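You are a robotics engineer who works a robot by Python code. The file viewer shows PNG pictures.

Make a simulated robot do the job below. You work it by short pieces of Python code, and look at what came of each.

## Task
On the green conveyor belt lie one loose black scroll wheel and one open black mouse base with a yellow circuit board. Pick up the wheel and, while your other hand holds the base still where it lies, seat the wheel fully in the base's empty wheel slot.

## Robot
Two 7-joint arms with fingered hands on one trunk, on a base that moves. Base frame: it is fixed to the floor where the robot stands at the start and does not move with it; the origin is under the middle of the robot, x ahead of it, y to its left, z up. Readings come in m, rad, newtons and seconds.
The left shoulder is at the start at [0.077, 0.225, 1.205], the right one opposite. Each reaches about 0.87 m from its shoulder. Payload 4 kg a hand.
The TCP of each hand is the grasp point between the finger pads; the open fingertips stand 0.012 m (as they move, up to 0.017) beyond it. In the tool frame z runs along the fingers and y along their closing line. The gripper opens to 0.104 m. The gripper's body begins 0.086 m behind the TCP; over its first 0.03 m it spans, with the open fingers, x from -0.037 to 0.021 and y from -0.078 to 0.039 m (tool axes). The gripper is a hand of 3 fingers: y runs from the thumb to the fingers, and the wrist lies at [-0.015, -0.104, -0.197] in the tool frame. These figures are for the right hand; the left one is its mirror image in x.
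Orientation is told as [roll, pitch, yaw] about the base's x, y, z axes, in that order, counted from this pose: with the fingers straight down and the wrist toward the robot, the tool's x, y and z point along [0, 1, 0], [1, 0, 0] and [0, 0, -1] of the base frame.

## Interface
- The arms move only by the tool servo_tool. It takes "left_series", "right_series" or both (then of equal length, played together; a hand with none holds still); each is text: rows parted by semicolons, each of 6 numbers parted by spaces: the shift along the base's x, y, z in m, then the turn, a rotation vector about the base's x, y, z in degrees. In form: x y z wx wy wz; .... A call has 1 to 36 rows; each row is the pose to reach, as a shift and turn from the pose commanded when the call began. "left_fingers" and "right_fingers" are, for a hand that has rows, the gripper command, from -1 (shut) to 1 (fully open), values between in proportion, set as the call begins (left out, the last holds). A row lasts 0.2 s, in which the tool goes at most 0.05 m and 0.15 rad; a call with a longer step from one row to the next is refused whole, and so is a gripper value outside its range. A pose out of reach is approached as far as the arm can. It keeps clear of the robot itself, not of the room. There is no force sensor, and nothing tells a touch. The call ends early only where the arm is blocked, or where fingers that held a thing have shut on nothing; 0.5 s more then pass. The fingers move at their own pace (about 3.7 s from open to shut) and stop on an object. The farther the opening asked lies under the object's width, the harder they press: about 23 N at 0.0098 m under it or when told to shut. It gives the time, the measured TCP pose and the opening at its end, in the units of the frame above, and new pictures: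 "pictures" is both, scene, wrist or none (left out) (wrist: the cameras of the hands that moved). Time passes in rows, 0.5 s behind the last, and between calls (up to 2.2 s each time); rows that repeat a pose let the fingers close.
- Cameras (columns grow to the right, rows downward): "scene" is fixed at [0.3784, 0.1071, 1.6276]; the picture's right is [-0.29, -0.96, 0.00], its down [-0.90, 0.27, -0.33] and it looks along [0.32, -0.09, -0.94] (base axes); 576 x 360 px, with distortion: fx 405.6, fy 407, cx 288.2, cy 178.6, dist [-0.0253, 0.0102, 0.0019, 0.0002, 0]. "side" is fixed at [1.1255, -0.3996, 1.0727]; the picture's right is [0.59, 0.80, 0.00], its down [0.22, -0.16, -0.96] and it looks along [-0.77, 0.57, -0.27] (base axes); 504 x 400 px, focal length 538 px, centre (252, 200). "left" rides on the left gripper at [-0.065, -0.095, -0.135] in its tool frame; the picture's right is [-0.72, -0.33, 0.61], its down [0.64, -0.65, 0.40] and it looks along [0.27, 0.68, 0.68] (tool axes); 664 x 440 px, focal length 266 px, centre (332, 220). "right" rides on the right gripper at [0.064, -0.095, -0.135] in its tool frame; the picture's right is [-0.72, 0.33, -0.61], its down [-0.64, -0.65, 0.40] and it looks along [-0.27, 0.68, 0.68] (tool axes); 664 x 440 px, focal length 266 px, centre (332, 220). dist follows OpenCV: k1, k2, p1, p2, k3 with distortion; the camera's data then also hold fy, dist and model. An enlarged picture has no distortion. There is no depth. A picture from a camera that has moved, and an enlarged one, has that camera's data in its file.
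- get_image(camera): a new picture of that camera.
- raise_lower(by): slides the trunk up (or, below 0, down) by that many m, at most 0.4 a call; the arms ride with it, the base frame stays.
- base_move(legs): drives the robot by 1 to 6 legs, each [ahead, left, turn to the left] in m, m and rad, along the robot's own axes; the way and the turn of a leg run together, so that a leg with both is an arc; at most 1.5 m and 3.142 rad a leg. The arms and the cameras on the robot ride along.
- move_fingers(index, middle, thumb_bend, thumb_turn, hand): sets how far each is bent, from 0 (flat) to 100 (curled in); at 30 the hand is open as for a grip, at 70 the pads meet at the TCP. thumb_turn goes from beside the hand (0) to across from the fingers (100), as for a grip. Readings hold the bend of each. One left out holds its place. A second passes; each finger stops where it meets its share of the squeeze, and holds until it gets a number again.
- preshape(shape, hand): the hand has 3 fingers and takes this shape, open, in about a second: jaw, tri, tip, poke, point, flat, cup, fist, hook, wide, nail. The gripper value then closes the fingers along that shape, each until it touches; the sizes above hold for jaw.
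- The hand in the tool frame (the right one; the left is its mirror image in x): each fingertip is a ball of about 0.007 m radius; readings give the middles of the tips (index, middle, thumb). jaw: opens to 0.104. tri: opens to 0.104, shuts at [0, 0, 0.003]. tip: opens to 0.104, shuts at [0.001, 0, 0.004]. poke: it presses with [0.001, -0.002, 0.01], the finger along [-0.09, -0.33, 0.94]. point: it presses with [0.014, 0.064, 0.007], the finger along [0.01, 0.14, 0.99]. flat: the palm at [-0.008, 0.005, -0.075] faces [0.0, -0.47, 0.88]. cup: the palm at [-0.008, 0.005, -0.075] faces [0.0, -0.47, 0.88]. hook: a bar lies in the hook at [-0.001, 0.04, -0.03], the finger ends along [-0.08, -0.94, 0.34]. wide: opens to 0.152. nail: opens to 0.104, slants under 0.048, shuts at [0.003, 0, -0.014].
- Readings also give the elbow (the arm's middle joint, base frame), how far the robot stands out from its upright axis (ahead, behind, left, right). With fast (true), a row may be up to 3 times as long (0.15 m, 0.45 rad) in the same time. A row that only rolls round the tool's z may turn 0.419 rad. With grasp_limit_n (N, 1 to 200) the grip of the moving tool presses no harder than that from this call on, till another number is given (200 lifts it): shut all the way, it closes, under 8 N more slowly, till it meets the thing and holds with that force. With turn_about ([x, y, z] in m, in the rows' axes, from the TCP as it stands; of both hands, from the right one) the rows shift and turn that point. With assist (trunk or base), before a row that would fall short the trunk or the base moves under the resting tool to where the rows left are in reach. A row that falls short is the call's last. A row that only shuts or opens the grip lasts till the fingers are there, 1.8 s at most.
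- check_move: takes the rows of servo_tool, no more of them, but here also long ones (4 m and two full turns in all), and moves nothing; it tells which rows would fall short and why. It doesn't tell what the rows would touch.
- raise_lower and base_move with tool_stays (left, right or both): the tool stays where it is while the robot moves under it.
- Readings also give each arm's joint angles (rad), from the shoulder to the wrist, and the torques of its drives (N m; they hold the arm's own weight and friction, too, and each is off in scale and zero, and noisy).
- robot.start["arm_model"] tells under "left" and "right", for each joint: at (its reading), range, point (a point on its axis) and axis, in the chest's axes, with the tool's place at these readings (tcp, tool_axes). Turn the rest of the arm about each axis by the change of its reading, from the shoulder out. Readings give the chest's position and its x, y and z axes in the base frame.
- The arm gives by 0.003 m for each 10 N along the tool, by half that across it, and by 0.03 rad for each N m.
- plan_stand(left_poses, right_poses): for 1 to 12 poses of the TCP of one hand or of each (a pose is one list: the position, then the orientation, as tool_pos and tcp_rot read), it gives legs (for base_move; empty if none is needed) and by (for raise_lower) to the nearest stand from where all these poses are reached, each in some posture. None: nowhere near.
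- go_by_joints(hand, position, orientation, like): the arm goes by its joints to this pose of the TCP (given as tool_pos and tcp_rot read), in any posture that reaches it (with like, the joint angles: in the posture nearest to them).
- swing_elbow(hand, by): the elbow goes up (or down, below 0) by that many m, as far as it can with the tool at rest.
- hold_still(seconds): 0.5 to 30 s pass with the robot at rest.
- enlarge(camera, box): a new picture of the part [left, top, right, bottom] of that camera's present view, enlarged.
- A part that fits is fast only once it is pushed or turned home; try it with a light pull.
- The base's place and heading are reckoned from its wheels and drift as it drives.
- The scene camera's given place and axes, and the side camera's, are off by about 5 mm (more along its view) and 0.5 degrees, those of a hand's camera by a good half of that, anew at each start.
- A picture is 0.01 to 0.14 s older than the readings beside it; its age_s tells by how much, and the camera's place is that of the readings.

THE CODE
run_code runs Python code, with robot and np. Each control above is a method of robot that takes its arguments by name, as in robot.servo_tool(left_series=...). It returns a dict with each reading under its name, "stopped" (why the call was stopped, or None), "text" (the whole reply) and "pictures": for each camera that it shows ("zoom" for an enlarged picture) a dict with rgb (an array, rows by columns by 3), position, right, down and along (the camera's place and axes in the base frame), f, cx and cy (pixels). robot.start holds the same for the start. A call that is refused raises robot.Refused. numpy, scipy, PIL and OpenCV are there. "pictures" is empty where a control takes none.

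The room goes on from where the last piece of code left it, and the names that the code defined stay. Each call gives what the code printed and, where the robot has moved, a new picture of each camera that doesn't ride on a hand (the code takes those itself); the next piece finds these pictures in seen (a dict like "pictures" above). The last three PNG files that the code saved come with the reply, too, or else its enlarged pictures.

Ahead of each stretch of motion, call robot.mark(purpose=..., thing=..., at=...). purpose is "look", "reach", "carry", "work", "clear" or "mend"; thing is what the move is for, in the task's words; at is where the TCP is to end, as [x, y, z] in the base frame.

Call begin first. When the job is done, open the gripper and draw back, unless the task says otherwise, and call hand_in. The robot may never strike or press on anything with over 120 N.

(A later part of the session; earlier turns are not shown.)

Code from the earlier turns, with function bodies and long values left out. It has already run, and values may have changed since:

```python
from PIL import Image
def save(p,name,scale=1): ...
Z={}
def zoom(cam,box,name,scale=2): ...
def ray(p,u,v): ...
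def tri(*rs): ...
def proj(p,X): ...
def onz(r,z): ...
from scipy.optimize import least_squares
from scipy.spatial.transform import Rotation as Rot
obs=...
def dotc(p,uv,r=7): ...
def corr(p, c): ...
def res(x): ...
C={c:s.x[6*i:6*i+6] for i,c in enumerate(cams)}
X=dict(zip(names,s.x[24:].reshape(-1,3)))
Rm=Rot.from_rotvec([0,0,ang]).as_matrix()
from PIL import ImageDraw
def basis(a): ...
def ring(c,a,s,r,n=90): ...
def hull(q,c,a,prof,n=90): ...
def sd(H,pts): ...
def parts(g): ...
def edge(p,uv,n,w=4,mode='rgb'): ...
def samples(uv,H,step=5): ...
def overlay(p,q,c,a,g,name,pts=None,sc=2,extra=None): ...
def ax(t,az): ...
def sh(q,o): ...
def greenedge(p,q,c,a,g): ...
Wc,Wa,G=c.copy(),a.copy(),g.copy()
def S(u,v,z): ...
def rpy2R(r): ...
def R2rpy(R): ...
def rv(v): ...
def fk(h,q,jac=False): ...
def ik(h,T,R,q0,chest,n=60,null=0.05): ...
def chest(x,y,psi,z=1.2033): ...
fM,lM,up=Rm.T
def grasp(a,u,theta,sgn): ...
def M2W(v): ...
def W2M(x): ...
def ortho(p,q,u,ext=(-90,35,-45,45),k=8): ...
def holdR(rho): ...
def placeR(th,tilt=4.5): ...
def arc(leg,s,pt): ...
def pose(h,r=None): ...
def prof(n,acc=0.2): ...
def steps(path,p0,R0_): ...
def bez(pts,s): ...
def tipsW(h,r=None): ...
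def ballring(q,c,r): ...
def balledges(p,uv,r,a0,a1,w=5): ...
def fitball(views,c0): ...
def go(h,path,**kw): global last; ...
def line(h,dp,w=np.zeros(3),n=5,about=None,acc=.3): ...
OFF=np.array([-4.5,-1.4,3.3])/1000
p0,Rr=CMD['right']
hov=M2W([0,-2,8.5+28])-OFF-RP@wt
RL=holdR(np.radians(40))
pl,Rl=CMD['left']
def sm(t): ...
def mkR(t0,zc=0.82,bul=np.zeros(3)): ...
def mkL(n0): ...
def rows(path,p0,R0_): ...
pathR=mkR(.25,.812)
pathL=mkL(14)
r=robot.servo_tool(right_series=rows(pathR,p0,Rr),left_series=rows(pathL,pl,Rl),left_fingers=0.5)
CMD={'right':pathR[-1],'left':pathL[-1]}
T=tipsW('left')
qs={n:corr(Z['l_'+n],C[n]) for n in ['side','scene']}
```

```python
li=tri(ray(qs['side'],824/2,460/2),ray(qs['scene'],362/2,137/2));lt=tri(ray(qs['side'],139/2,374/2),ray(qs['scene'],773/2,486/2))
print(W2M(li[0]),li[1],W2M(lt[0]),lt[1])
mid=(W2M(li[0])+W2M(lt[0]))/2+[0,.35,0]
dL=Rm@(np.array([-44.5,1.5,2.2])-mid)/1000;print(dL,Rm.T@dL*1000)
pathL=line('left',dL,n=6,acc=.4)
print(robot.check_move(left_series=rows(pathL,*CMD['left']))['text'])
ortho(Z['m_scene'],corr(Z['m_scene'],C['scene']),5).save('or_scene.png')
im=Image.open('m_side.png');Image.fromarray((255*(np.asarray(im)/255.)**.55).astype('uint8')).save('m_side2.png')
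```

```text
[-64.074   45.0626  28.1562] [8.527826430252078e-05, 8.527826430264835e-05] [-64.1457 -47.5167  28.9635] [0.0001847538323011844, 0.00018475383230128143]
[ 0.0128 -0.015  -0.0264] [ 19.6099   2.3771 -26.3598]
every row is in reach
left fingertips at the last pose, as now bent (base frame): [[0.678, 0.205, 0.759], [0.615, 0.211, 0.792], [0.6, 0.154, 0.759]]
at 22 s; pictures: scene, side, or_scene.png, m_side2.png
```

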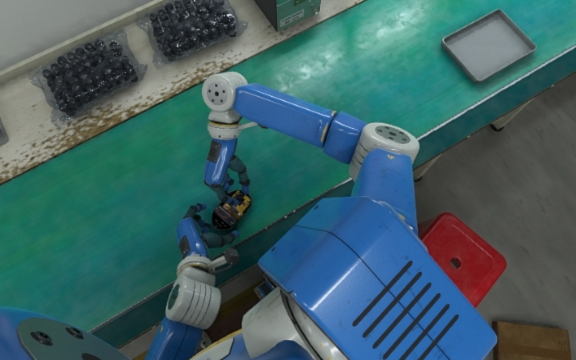

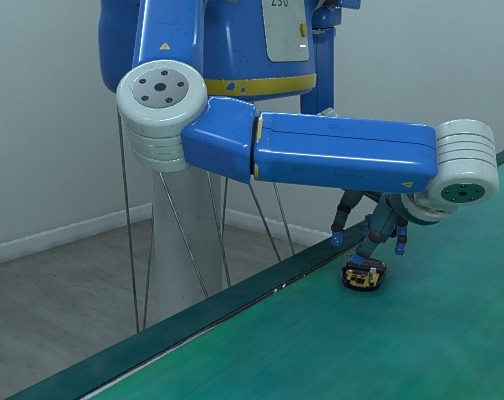

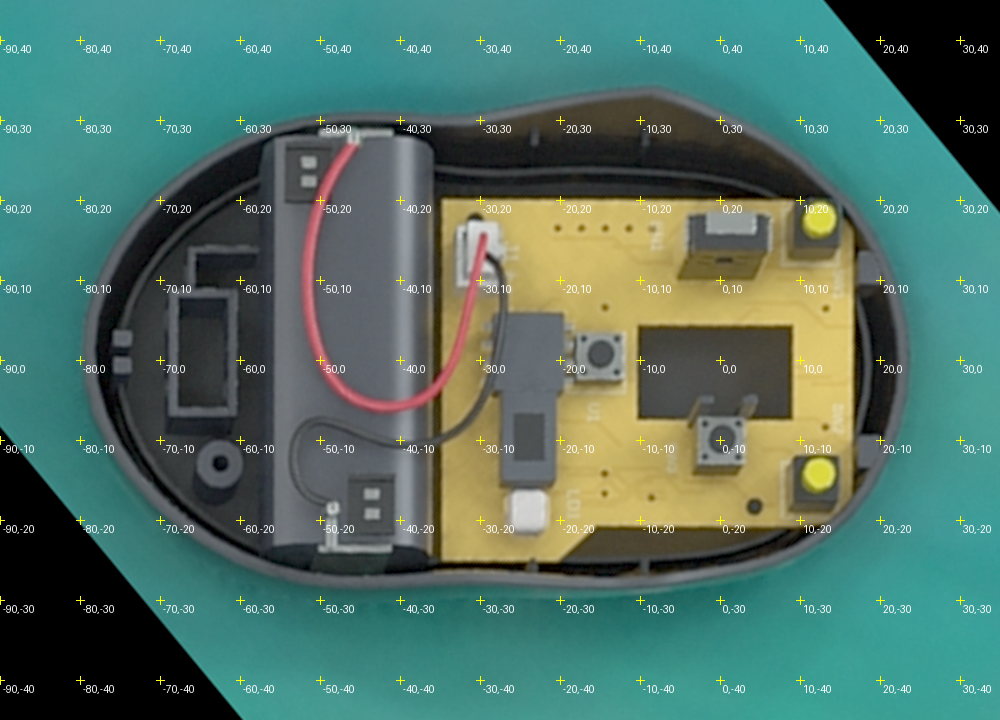

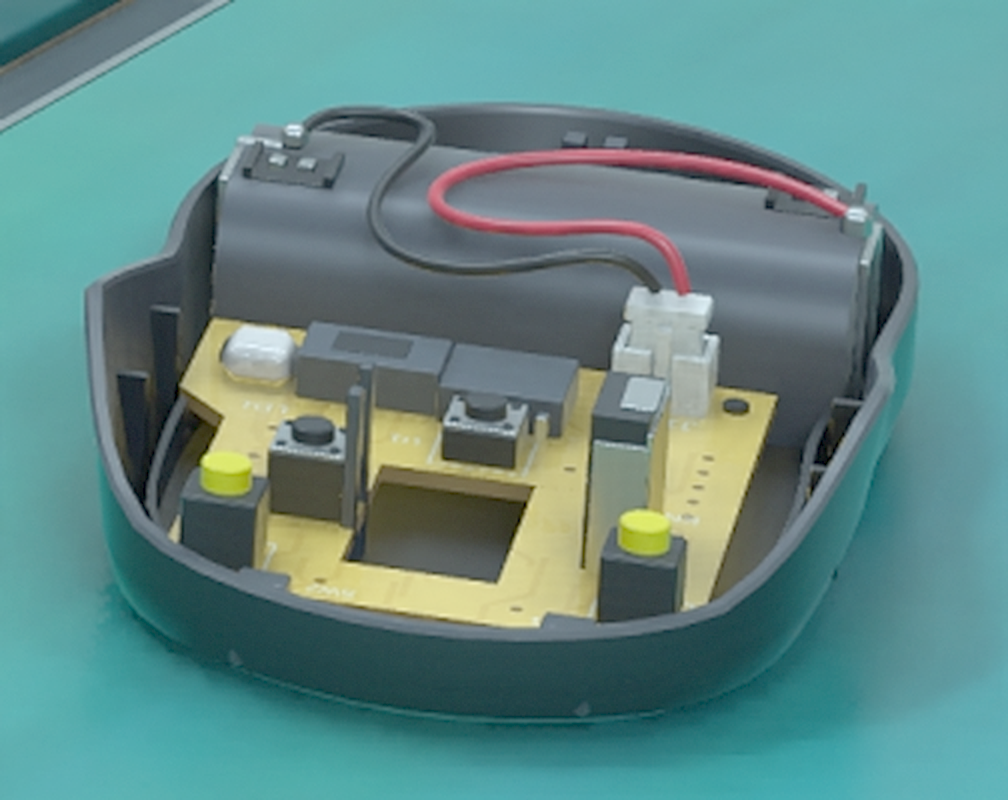

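```python
dL=Rm@(np.array([-44.5,1.6,3.0])-mid)/1000
pathL=line('left',dL,n=5,acc=.4)
robot.mark(purpose='reach',thing='mouse base',at=[float(v) for v in pathL[-1][0]])
r=go('left',pathL,left_fingers=0.29)
zoom('scene',[196,184,260,240],'l_scene');zoom('side',[324,240,416,300],'l_side')
T=tipsW('left');OL=(li[0]+lt[0])/2-np.array([0.6274,0.1968,0.7893])-RL@np.array([0.00015,-.00035,.00365]);print(W2M(T+OL))
qs={n:corr(Z['l_'+n],C[n]) for n in ['side','scene']}
for n in ['side','scene']:
    overlay(Z['l_'+n],qs[n],M2W([0,-2,36.5]),lM,G,'l_'+n+'.png',extra=[ballring(qs[n],T[0]+OL,.007),ballring(qs[n],T[2]+OL,.0077)])
```

```text
stopped | None | t | 23.2 | tool_pos=[0.6386, 0.1814, 0.7624] | tcp_rot=[-0.698, 0.001, 0.583] | grip_width=0.067 | fingertips=[[-0.0001, 0.0404, 0.0047], [0.0094, -0.0044, -0.0474], [-0.0005, -0.0408, 0.0031]] | joint angles=[0.047, 0.113, -1.134, 1.81, -0.527, -1.028, 1.756] | joint torques=[2.84, -8.46, 1.98, 8.03, -0.26, 0.85, -0.09] | cmd | [0.6388 0.1816 0.763 ] | [-0.6981  0.      0.5869]
l_scene (358, 576, 3) 2600.7 674.3 -34.2
l_side (400, 504, 3) 2950.1 -394.4 -183.5
[[-44.0602  40.3041   0.9754]
 [-84.9976  -4.302   34.83  ]
 [-45.1003 -40.8909   2.5395]]
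at 23 s; pictures: scene, side, l_side.png, l_scene.png
```

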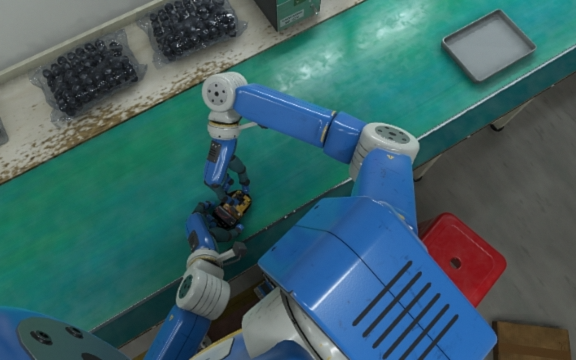

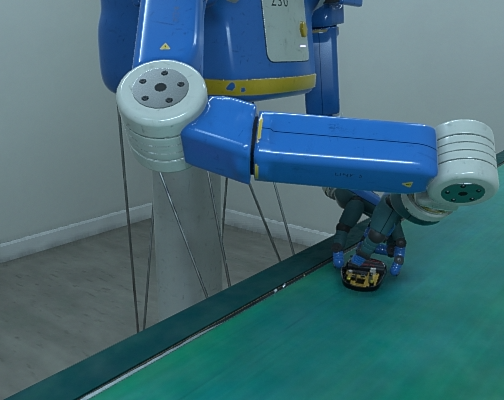

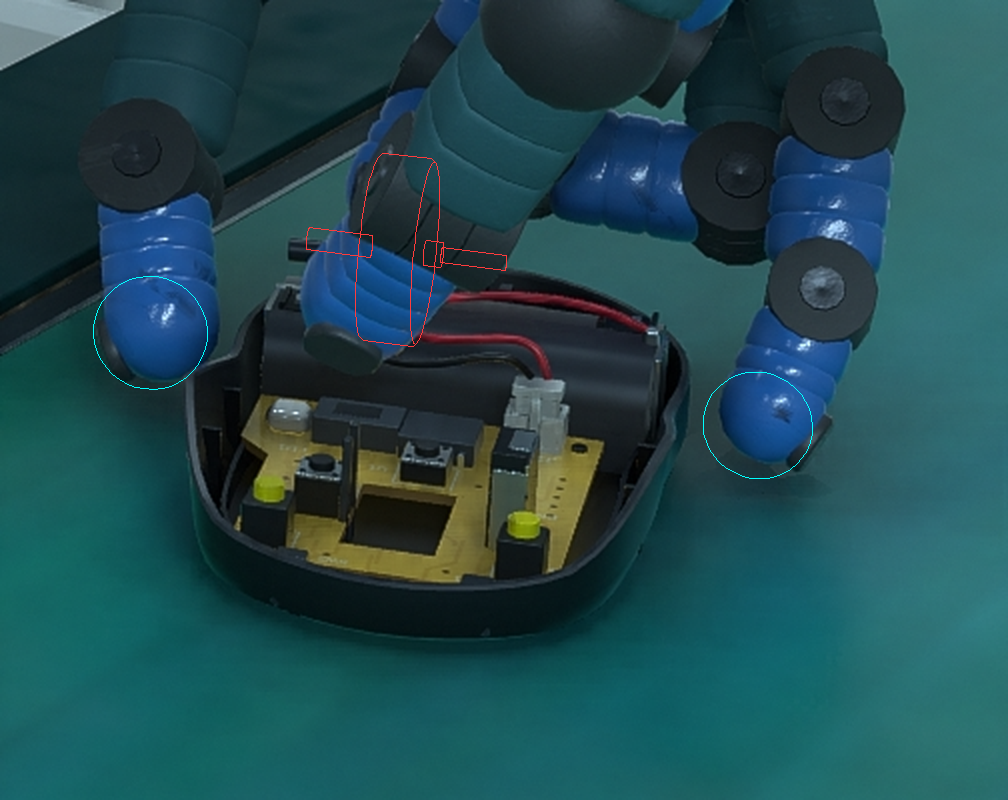

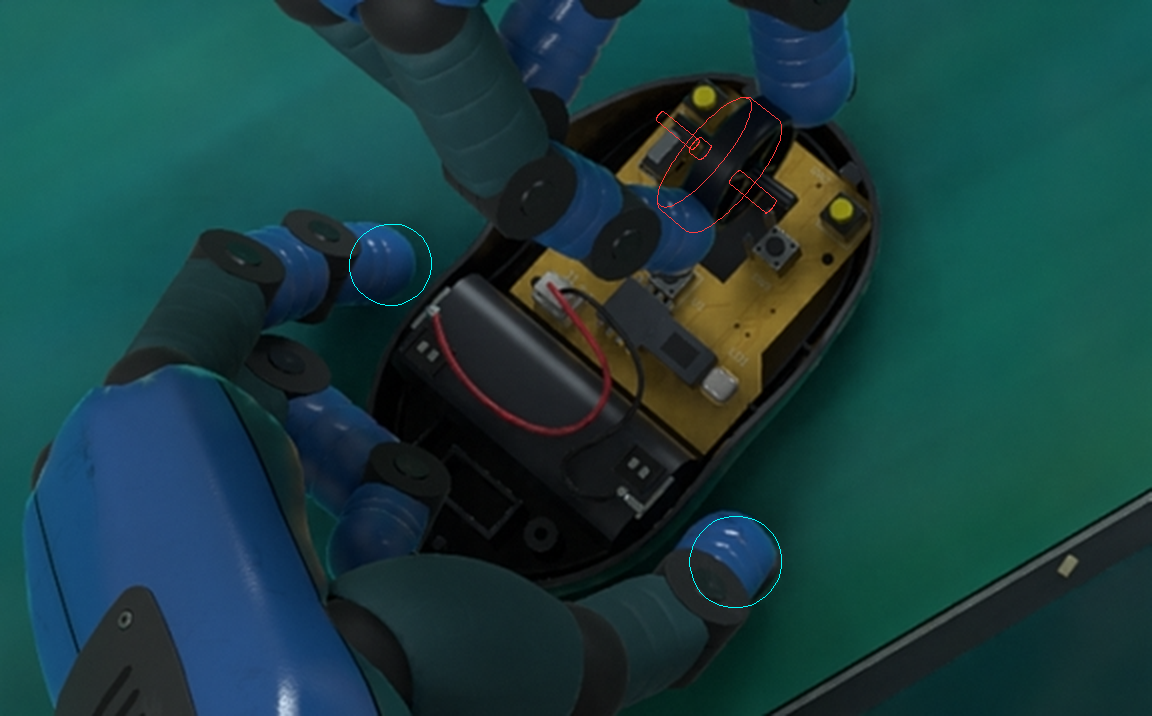

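```python
print(W2M(tri(ray(qs['side'],771/2,412/2),ray(qs['scene'],375/2,262/2))[0]),W2M(tri(ray(qs['side'],161/2,324/2),ray(qs['scene'],730/2,556/2))[0]))
p,R=CMD['left']
r=go('left',[(p-[0,0,.0004],R)]*5,left_fingers=-1,grasp_limit_n=7)
print(r['right_grip_width'],r['right_tool_pos'])
def gam(name,g=.55):
    im=Image.open(name+'.png');Image.fromarray((255*(np.asarray(im)/255.)**g).astype('uint8')).save(name+'.png')
p=robot.get_image(camera='left')['pictures']['left'];Z['left']=p;print(proj(p,M2W([[0,0,0],[0,0,36]])-OL))
zoom('scene',[220,180,262,214],'a_scene');zoom('side',[336,252,392,296],'a_side');zoom('left',[400,178,500,268],'a_left')
for n in ['scene','side','left']:gam('a_'+n)
```

```text
[-45.5752  41.9658   2.5852] [-45.1376 -39.6454   3.9513]
stopped | None | t | 25.0 | tool_pos=[0.6386, 0.1813, 0.762] | tcp_rot=[-0.698, 0.001, 0.583] | grip_width=0.054 | fingertips=[[0.0006, 0.0326, 0.0038], [0.0087, -0.0041, -0.0563], [0.0002, -0.0367, 0.0036]] | joint angles=[0.047, 0.112, -1.134, 1.808, -0.527, -1.026, 1.756] | joint torques=[3.42, -7.85, 1.74, 8.4, -0.32, 0.76, -0.06] | cmd | [0.6388 0.1816 0.7626] | [-0.6981  0.      0.5869]
0.0192 [0.6642, 0.1384, 0.7998]
[[405.2952 259.6922]
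 [416.0638 223.4248]]
a_scene (358, 576, 3) 4286.6 787.1 -14.8
a_side (400, 504, 3) 4846.6 -756.0 -466.0
a_left (440, 664, 3) 1298.2 -244.9 205.3
at 25 s; pictures: scene, side, a_scene.png, a_side.png, a_left.png
```

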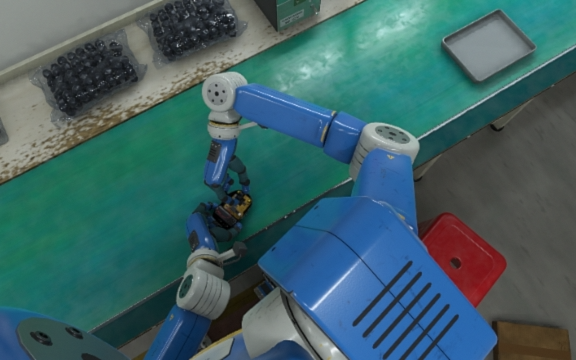

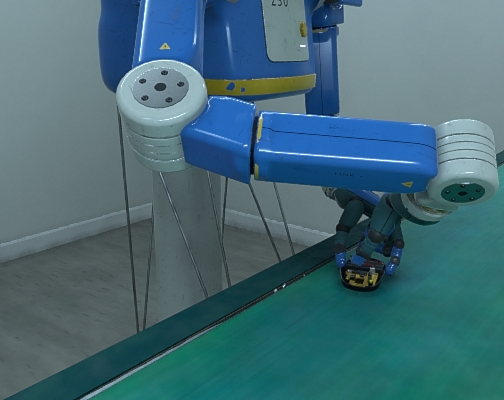

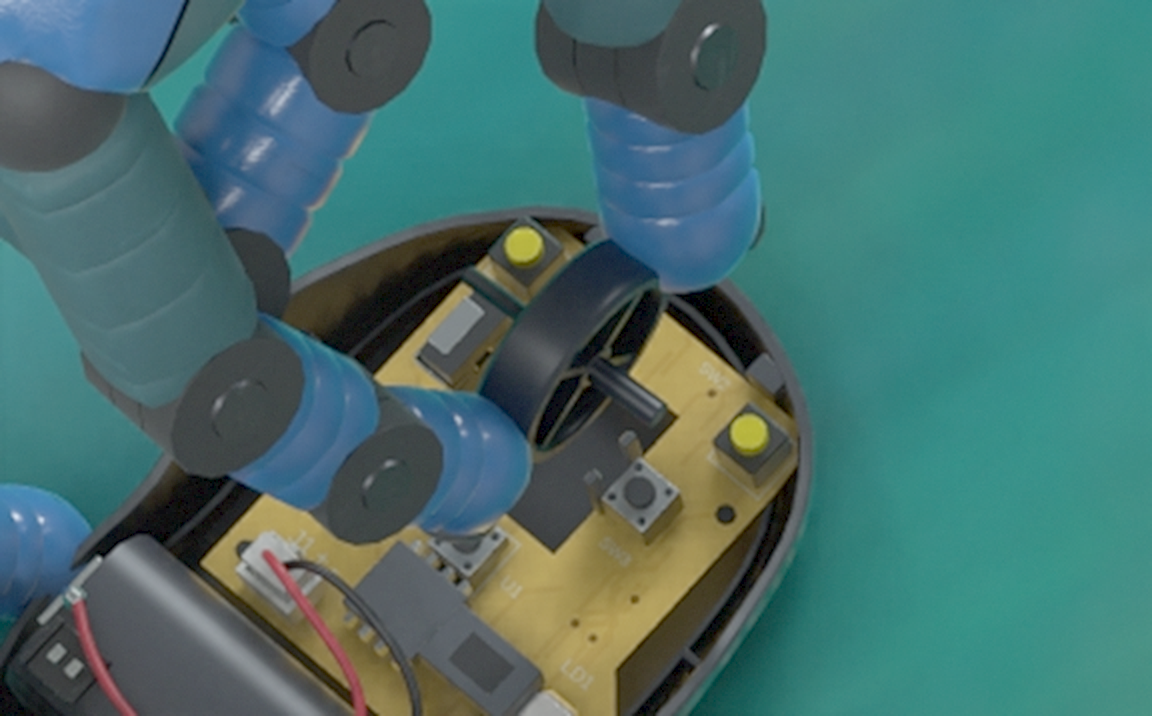

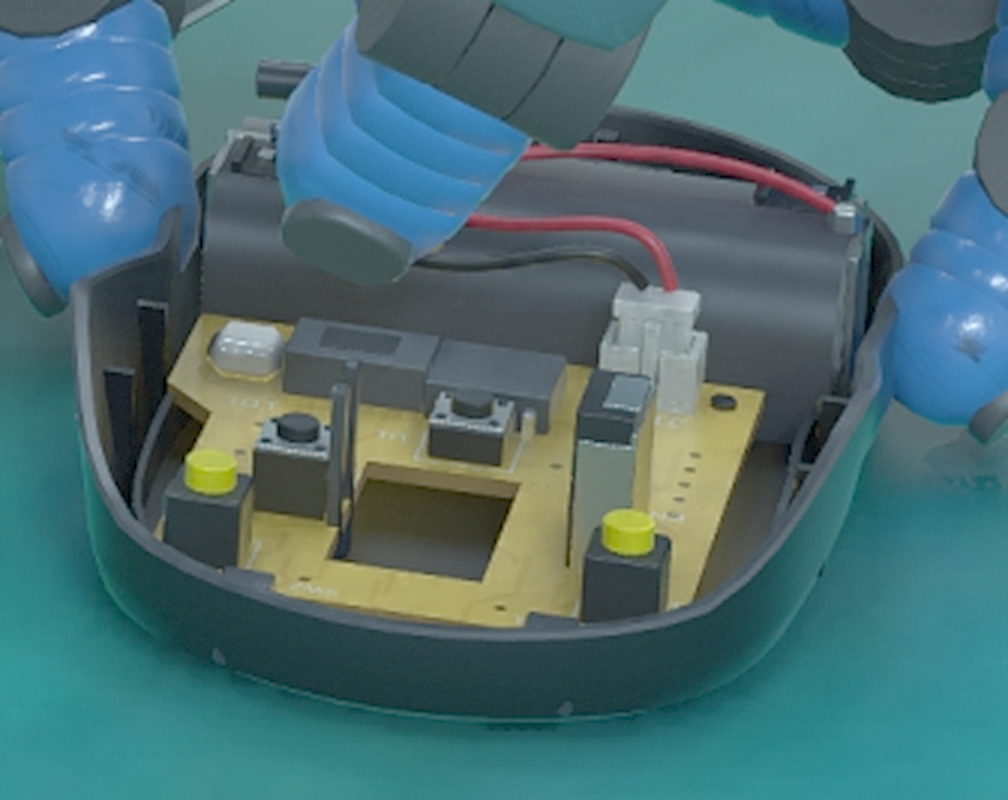

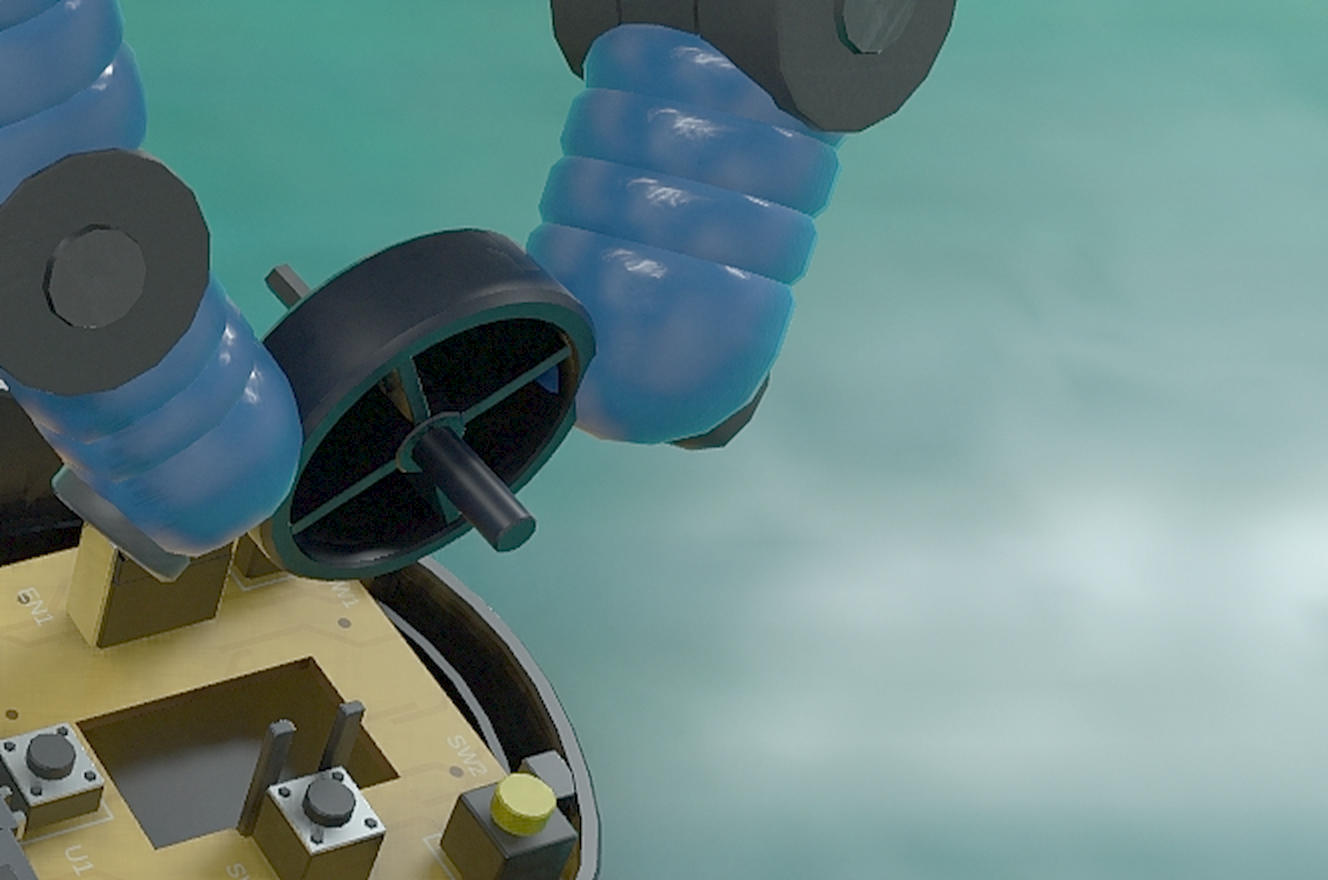

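```python
zoom('left',[356,228,456,304],'b_left');zoom('right',[275,235,365,335],'a_right')
gam('b_left',.7);gam('a_right')
XM={k:W2M(v) for k,v in X.items() if k!='wface'}
```

```text
b_left (440, 664, 3) 1537.4 -96.4 -46.3
a_right (440, 664, 3) 1168.4 384.8 -66.0
at 25 s; pictures: b_left.png, a_right.png
```

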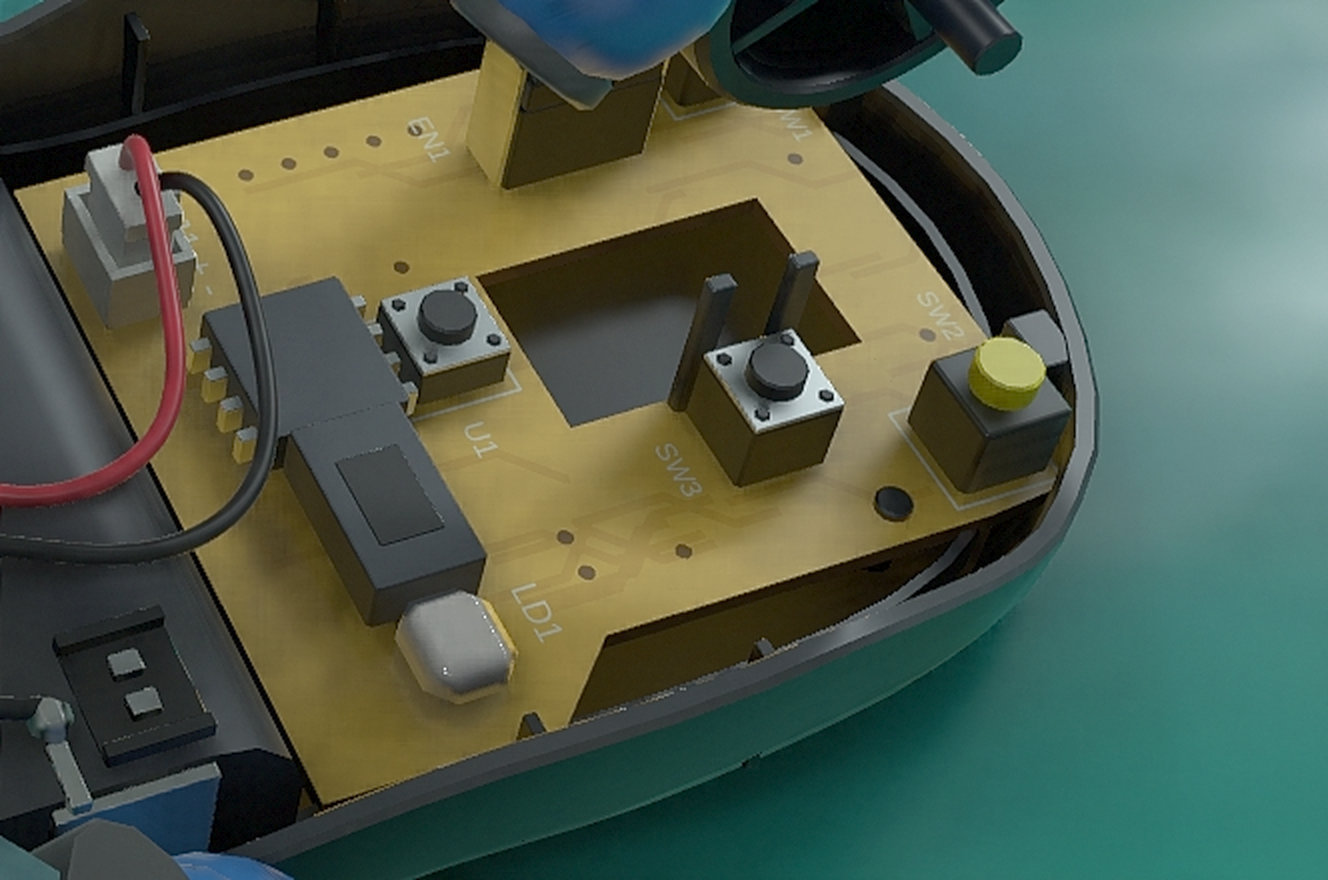

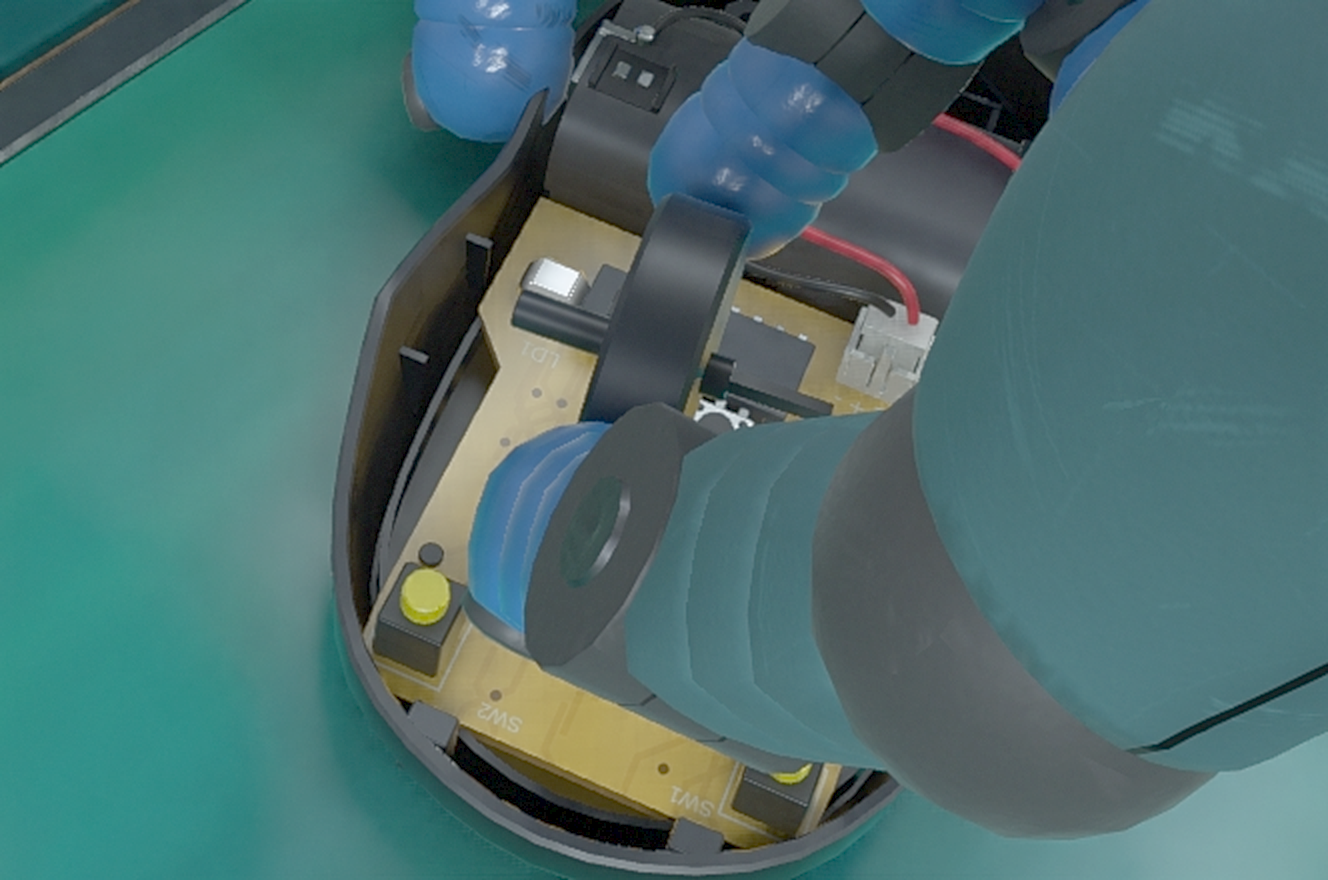

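```python
o2={'b_left':dict(r1=(245,175),r2=(288,163),r3=(331,152),r4=(373,141),d3=(401,267),d1=(795,159),d2=(927,335),d4=(565,537),d5=(586,572),d6=(683,551),slotFL=(757,198),slotFR=(862,341),slotBL=(476,275),slotBR=(571,427),sw3=(778,364),sw4=(448,311),sw2=(1009,365),postF=(804,260),postB=(722,283),encB=(505,189),encF=(643,152)),
'a_right':dict(d1=(663,769),d2=(496,695),d4=(561,403),d5=(536,393),d6=(505,442),sw2=(424,591)),
'a_scene':dict(sw1=(523,244),sw2=(748,433),sw3=(638,491),d2=(711,393),d4=(575,623),d5=(593,637),d6=(634,599),slotBR=(554,553),postF=(627,438),postB=(591,476)),
'a_side':dict(sw1=(629,521),sw2=(211,462),sw3=(298,421),sw4=(473,398),slotFL=(481,580),slotFR=(326,558),slotBR=(366,463),slotBL=(521,484),d1=(500,608),d2=(304,579),d3=(556,466),r1=(695,455),r2=(690,470),r3=(685,485),r4=(679,499),d6=(240,452))}
def snap(im,o,tol=2.5):
    for k in list(o):
        if k[0] in 'dr':
            n=dotc(Z[im],o[k],6)
            if np.hypot(n[0]-o[k][0],n[1]-o[k][1])<tol:o[k]=n
for im in o2: snap(im,o2[im])
def inM(q):
    q=dict(q);q['position']=W2M(q['position'])
    for k in ['right','down','along']:q[k]=Rm.T@q[k]
    return q
def mv(q,x):
    q=dict(q);R=rv(x[3:6]);q['position']=R@q['position']+x[:3]
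    for k in ['right','down','along']:q[k]=R@q[k]
    return q
base={im:inM(corr(Z[im],C[im.split('_')[1]])) for im in list(o2)+['s_scene','s_side','s_right','s_left']}
nm=list(XM)
def res(x):
    XX=dict(zip(nm,x[18:].reshape(-1,3)));r=[]
    for im,q in base.items():
        o=o2[im] if im in o2 else obs[im]
        if im in o2:q=mv(q,{'a_scene':x[:6],'a_side':x[:6],'b_left':x[6:12],'a_right':x[12:18]}[im])
        for k,uv in o.items(): r+=list((proj(q,XX[k])*2-uv)/(0.5 if k[0] in 'dr' else 1.3))
    return np.r_[r,x[9:12]/.02,x[15:18]/.02]
s=least_squares(res,np.r_[np.zeros(18),np.array([XM[k] for k in nm]).ravel()],x_scale=np.r_[[1,1,1,.01,.01,.01]*3,np.ones(3*len(nm))])
XM=dict(zip(nm,s.x[18:].reshape(-1,3)));MV={'scene':s.x[:6],'side':s.x[:6],'left':s.x[6:12],'right':s.x[12:18]};print(s.cost,len(s.fun),MV)
for k in ['hole','encB','encF','postF','postB','sw3','sw4']:print(k,XM[k])
def camM(im): c=im.split('_')[1];return mv(inM(corr(Z[im],C[c])),MV[c])
def triM(d): return tri(*[ray(camM(im),u/2,v/2) for im,(u,v) in d.items()])
rt=triM({'a_left':(517,533),'a_scene':(659,414),'a_side':(257,77),'a_right':(517,309)});ht=triM({'a_left':(276,273),'a_scene':(464,273),'a_right':(830,413)})
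print(rt,ht,np.linalg.norm(ht[0]-rt[0]))
a=(ht[0]-rt[0]);a/=np.linalg.norm(a);Gm=G*1000;c=rt[0]+a*Gm[4];print(c,a)
for im in ['a_left','a_scene','a_right']: overlay(Z[im],camM(im),c,a,Gm,im+'.png');gam(im,.6)
```

```text
36.121673854096876 280 {'scene': array([-0.3801,  1.0901, -0.237 , -0.0009, -0.0061,  0.0057]), 'side': array([-0.3801,  1.0901, -0.237 , -0.0009, -0.0061,  0.0057]), 'left': array([-1.1825, -7.4669,  0.1268,  0.0003, -0.0073,  0.0124]), 'right': array([-0.4757, -7.7329, -1.3982, -0.0159, -0.0104,  0.016 ])}
hole [ 0.0368 11.5269  8.7071]
encB [-4.8247 11.6904  0.1282]
encF [ 5.0111 11.7338  0.0707]
postF [ 2.6301 -6.5991 11.2723]
postB [-2.7029 -6.5274 11.0855]
sw3 [ -0.1271 -10.1255   6.8545]
sw4 [-14.9355   1.1171   4.4096]
(array([  2.7191, -14.1092,  35.9701]), [0.0810620701209231, 0.2229736747610203, 0.12731253965781764, 0.3451441870991126]) (array([ 1.1185, 10.755 , 36.3105]), [0.13980245436084063, 0.10433057097036458, 0.11733712770957917]) 24.917969953118828
[ 1.9921 -2.8162 36.1247] [-0.0642  0.9978  0.0137]
at 25 s; pictures: a_left.png, a_scene.png, a_right.png
```

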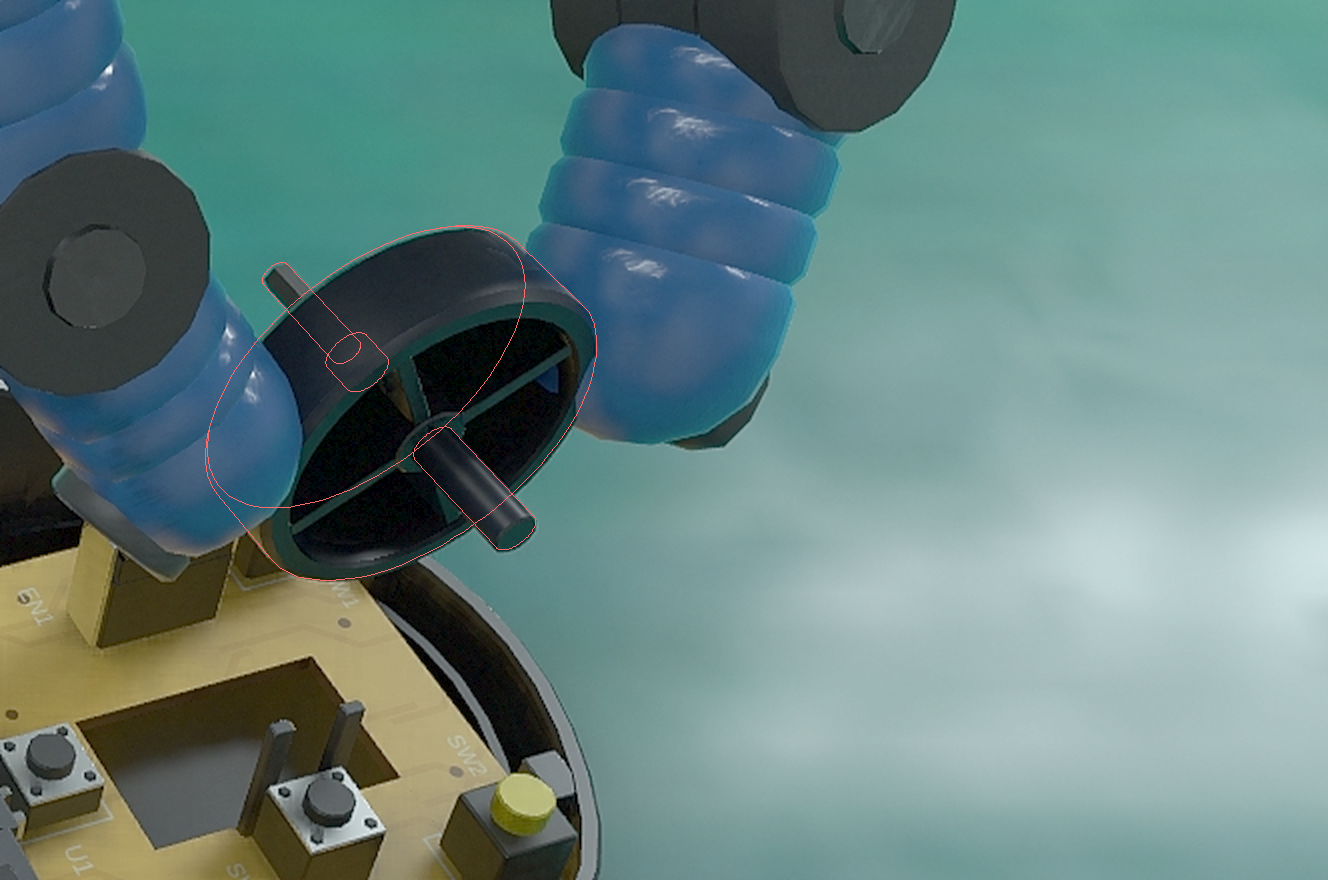

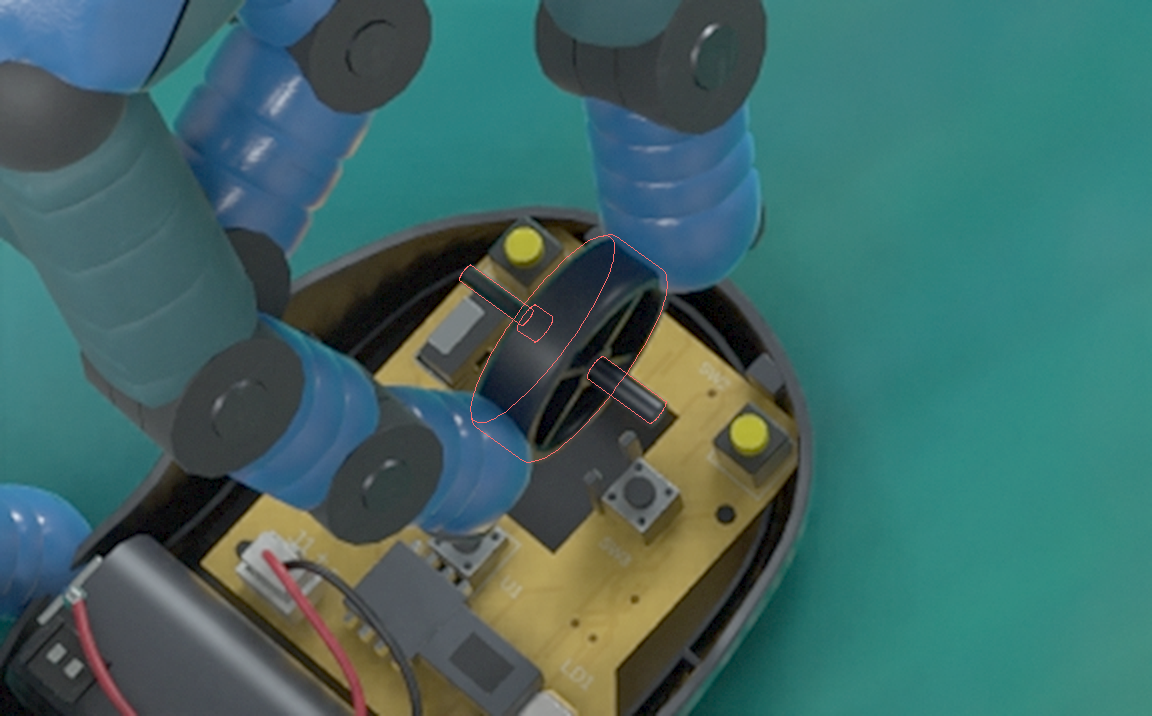

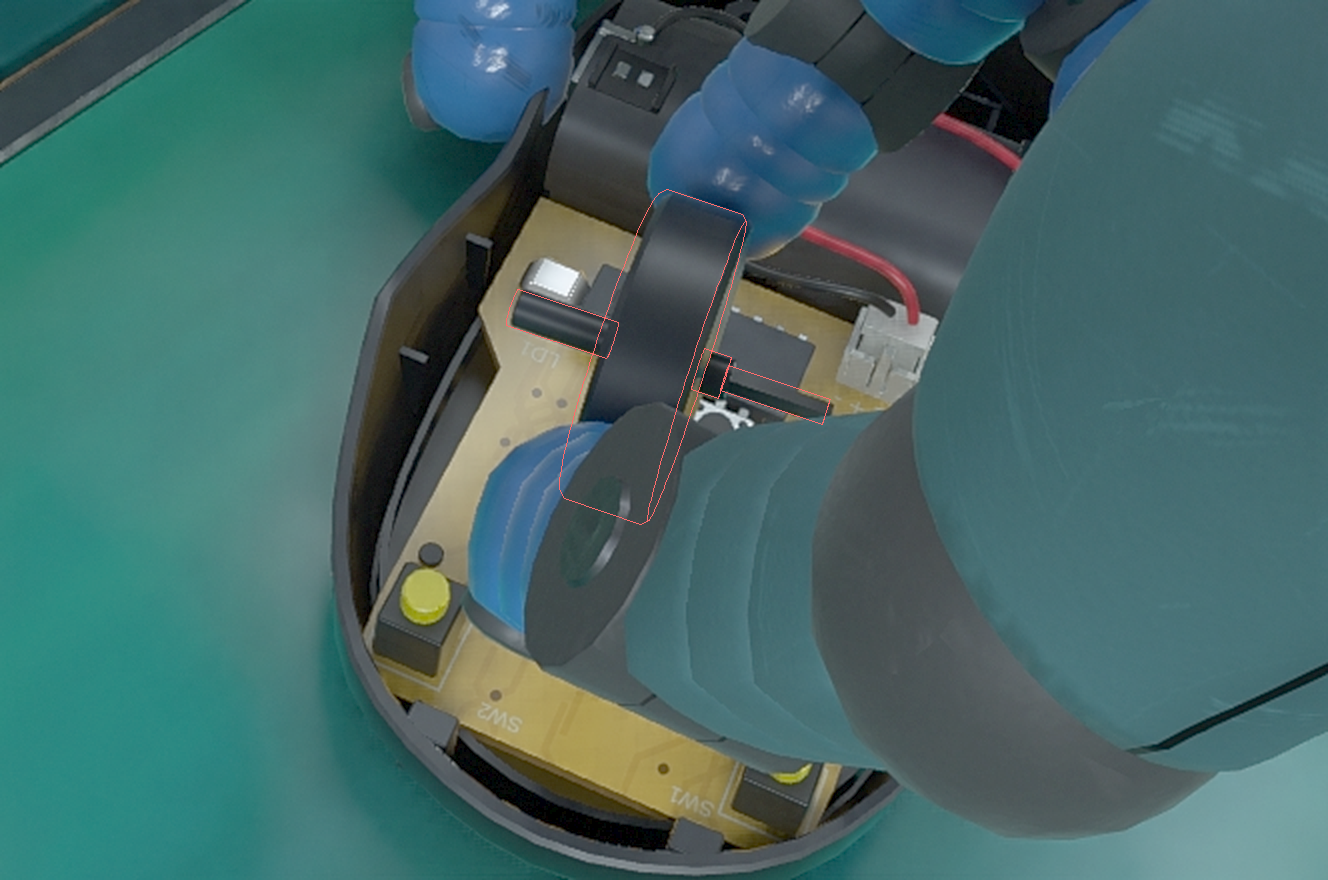

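```python
q=camM('b_left')
for uv in [(705,280),(728,274),(738,286),(715,292),(789,257),(810,251),(819,263),(798,269)]: print(onz(ray(q,uv[0]/2,uv[1]/2),11.18))
def onl(r,l): o,d=r;return o+d*(l-o[1])/d[1]
for uv in [(698,260),(740,274),(735,299),(694,283)]: print('hole',onl(ray(base['s_right'],uv[0]/2,uv[1]/2),11.7))
bi=triM({'a_left':(207,455),'a_scene':(470,474),'a_right':(730,182)});bt=triM({'a_left':(680,335),'a_scene':(692,223),'a_side':(377,155)})
print(bi,bi[0]-c,bt,bt[0]-c)
print('nail thumb',triM({'a_left':(700,445),'a_side':(335,275)}))
zoom('left',[380,222,424,256],'e_left');gam('e_left')
im=Image.fromarray(np.asarray(Z['s_right']['rgb']).astype('uint8')).crop((330,115,390,165)).resize((1080,900),Image.BICUBIC);im=Image.fromarray((255*(np.asarray(im)/255.)**.5).astype('uint8'));d=ImageDraw.Draw(im)
for f_ in [-1,0,1]:
    for u_ in [7,8,9,10]:
        u,v=(proj(base['s_right'],np.array([f_,11.7,u_]))-[330,115])*18;d.ellipse([u-3,v-3,u+3,v+3],fill=(255,0,0));d.text((u+4,v),f'{f_},{u_}')
im.save('hole.png')
```

```text
[-3.4976 -6.079  11.18  ]
[-2.0326 -6.1157 11.18  ]
[-1.9532 -7.064  11.18  ]
[-3.413  -7.0259 11.18  ]
[ 1.9211 -6.1436 11.18  ]
[ 3.2974 -6.1437 11.18  ]
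[ 3.3041 -7.0801 11.18  ]
[ 1.9328 -7.0783 11.18  ]
hole [-1.2592 11.7     9.4948]
hole [ 1.2277 11.7     9.7671]
hole [ 1.2827 11.7     7.4287]
hole [-1.1856 11.7     7.3717]
(array([-13.8502,  -4.0838,  38.3103]), [1.0251126468433123, 0.8850256741372797, 1.0667623718518386]) [-15.8423  -1.2676   2.1856] (array([20.1542, -3.3744, 37.7642]), [1.1084498707835033, 0.7053292564718211, 1.2232734046660882]) [18.1622 -0.5582  1.6395]
nail thumb (array([24.1722, -5.1163, 29.0961]), [1.004470869625987, 1.0044708696260107])
e_left (440, 664, 3) 3436.5 -573.9 -25.9
at 25 s; pictures: e_left.png, hole.png
```

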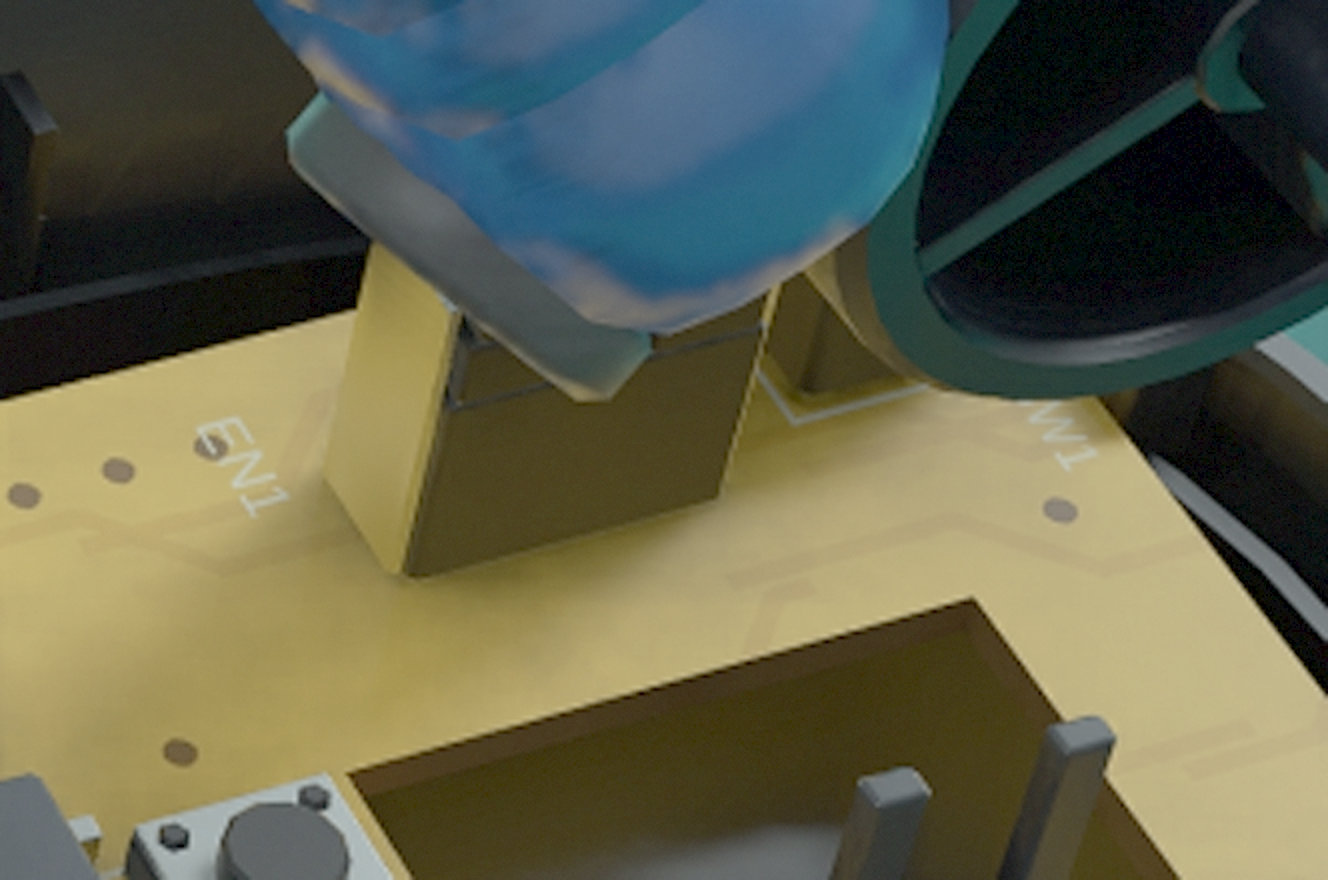

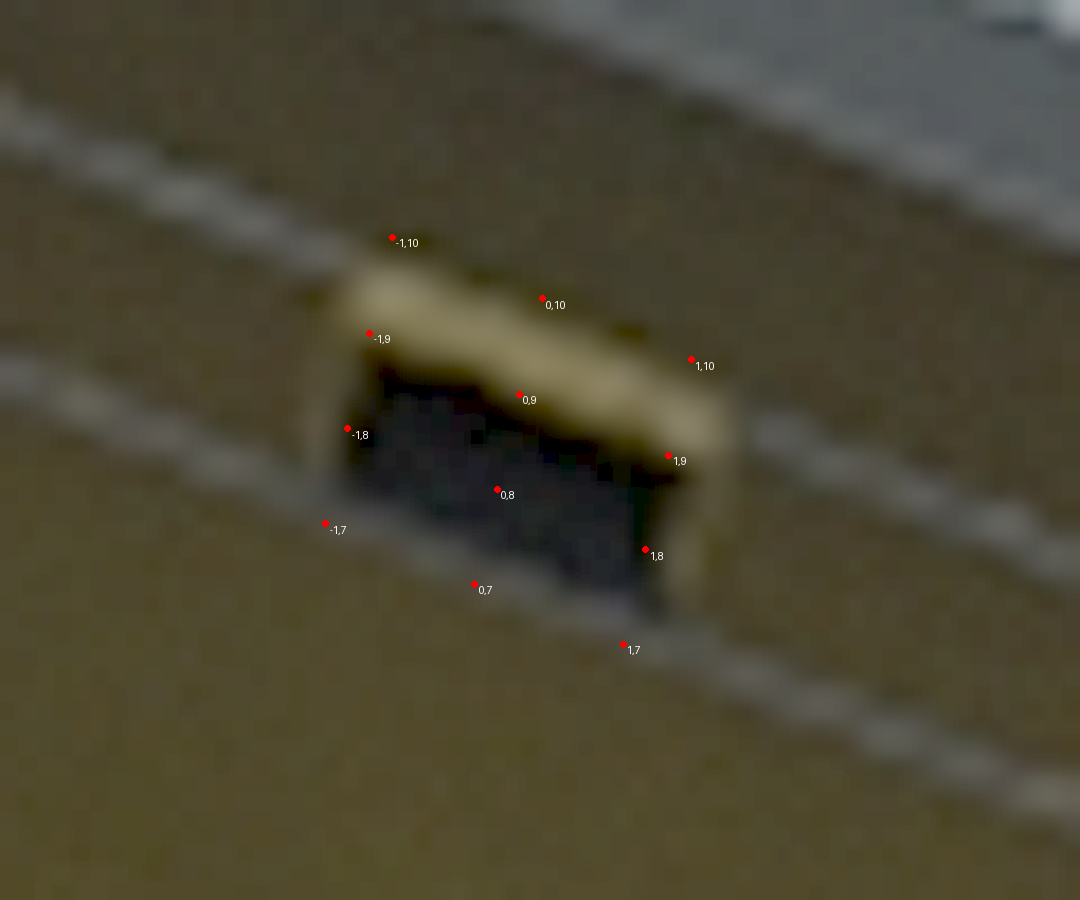

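```python
def fitballM(views,c0,r):
    def f(x):
        return np.array([np.linalg.norm(np.cross(x-o,d))-r for im,e in views.items() for o,d in [ray(camM(im),u/2,v/2) for u,v in e]])
    s=least_squares(f,c0);return s.x,s.fun.round(2)
bi=fitballM({'a_left':[(302,440),(295,478),(275,512),(235,540),(190,555)],'a_scene':[(531,470),(523,495),(500,521),(470,535),(523,435)],'a_right':[(649,180),(653,152),(654,205),(760,256),(785,245)]},c+[-17,0,3],7.0)
bt=fitballM({'a_left':[(580,425),(610,439),(660,443),(700,434),(745,403),(768,372)],'a_scene':[(668,290),(695,291),(725,279),(750,250),(760,220)],'a_side':[(278,140),(280,190),(430,254),(460,232)],'a_right':[(468,530),(472,585),(480,480)]},c+[17,0,2],7.7)
print(bi,bi[0]-c);print(bt,bt[0]-c)
```

```text
(array([-14.5311,  -3.2071,  39.0716]), array([ 0.3 ,  0.27,  0.2 , -0.07, -0.04,  0.3 ,  0.25,  0.21,  0.35,  0.01, -0.47, -0.61, -0.38, -0.06,  0.1 ])) [-16.5232  -0.3909   2.9469]
(array([19.6848, -2.1361, 37.363 ]), array([-0.39, -0.22, -0.12,  0.01,  0.06,  0.16,  0.18,  0.33,  0.35,  0.25,  0.35, -0.22, -0.12,  0.17,  0.26, -0.34, -0.32,  0.17])) [17.6928  0.6801  1.2383]
at 25 s; pictures: none, as the robot has not moved
```

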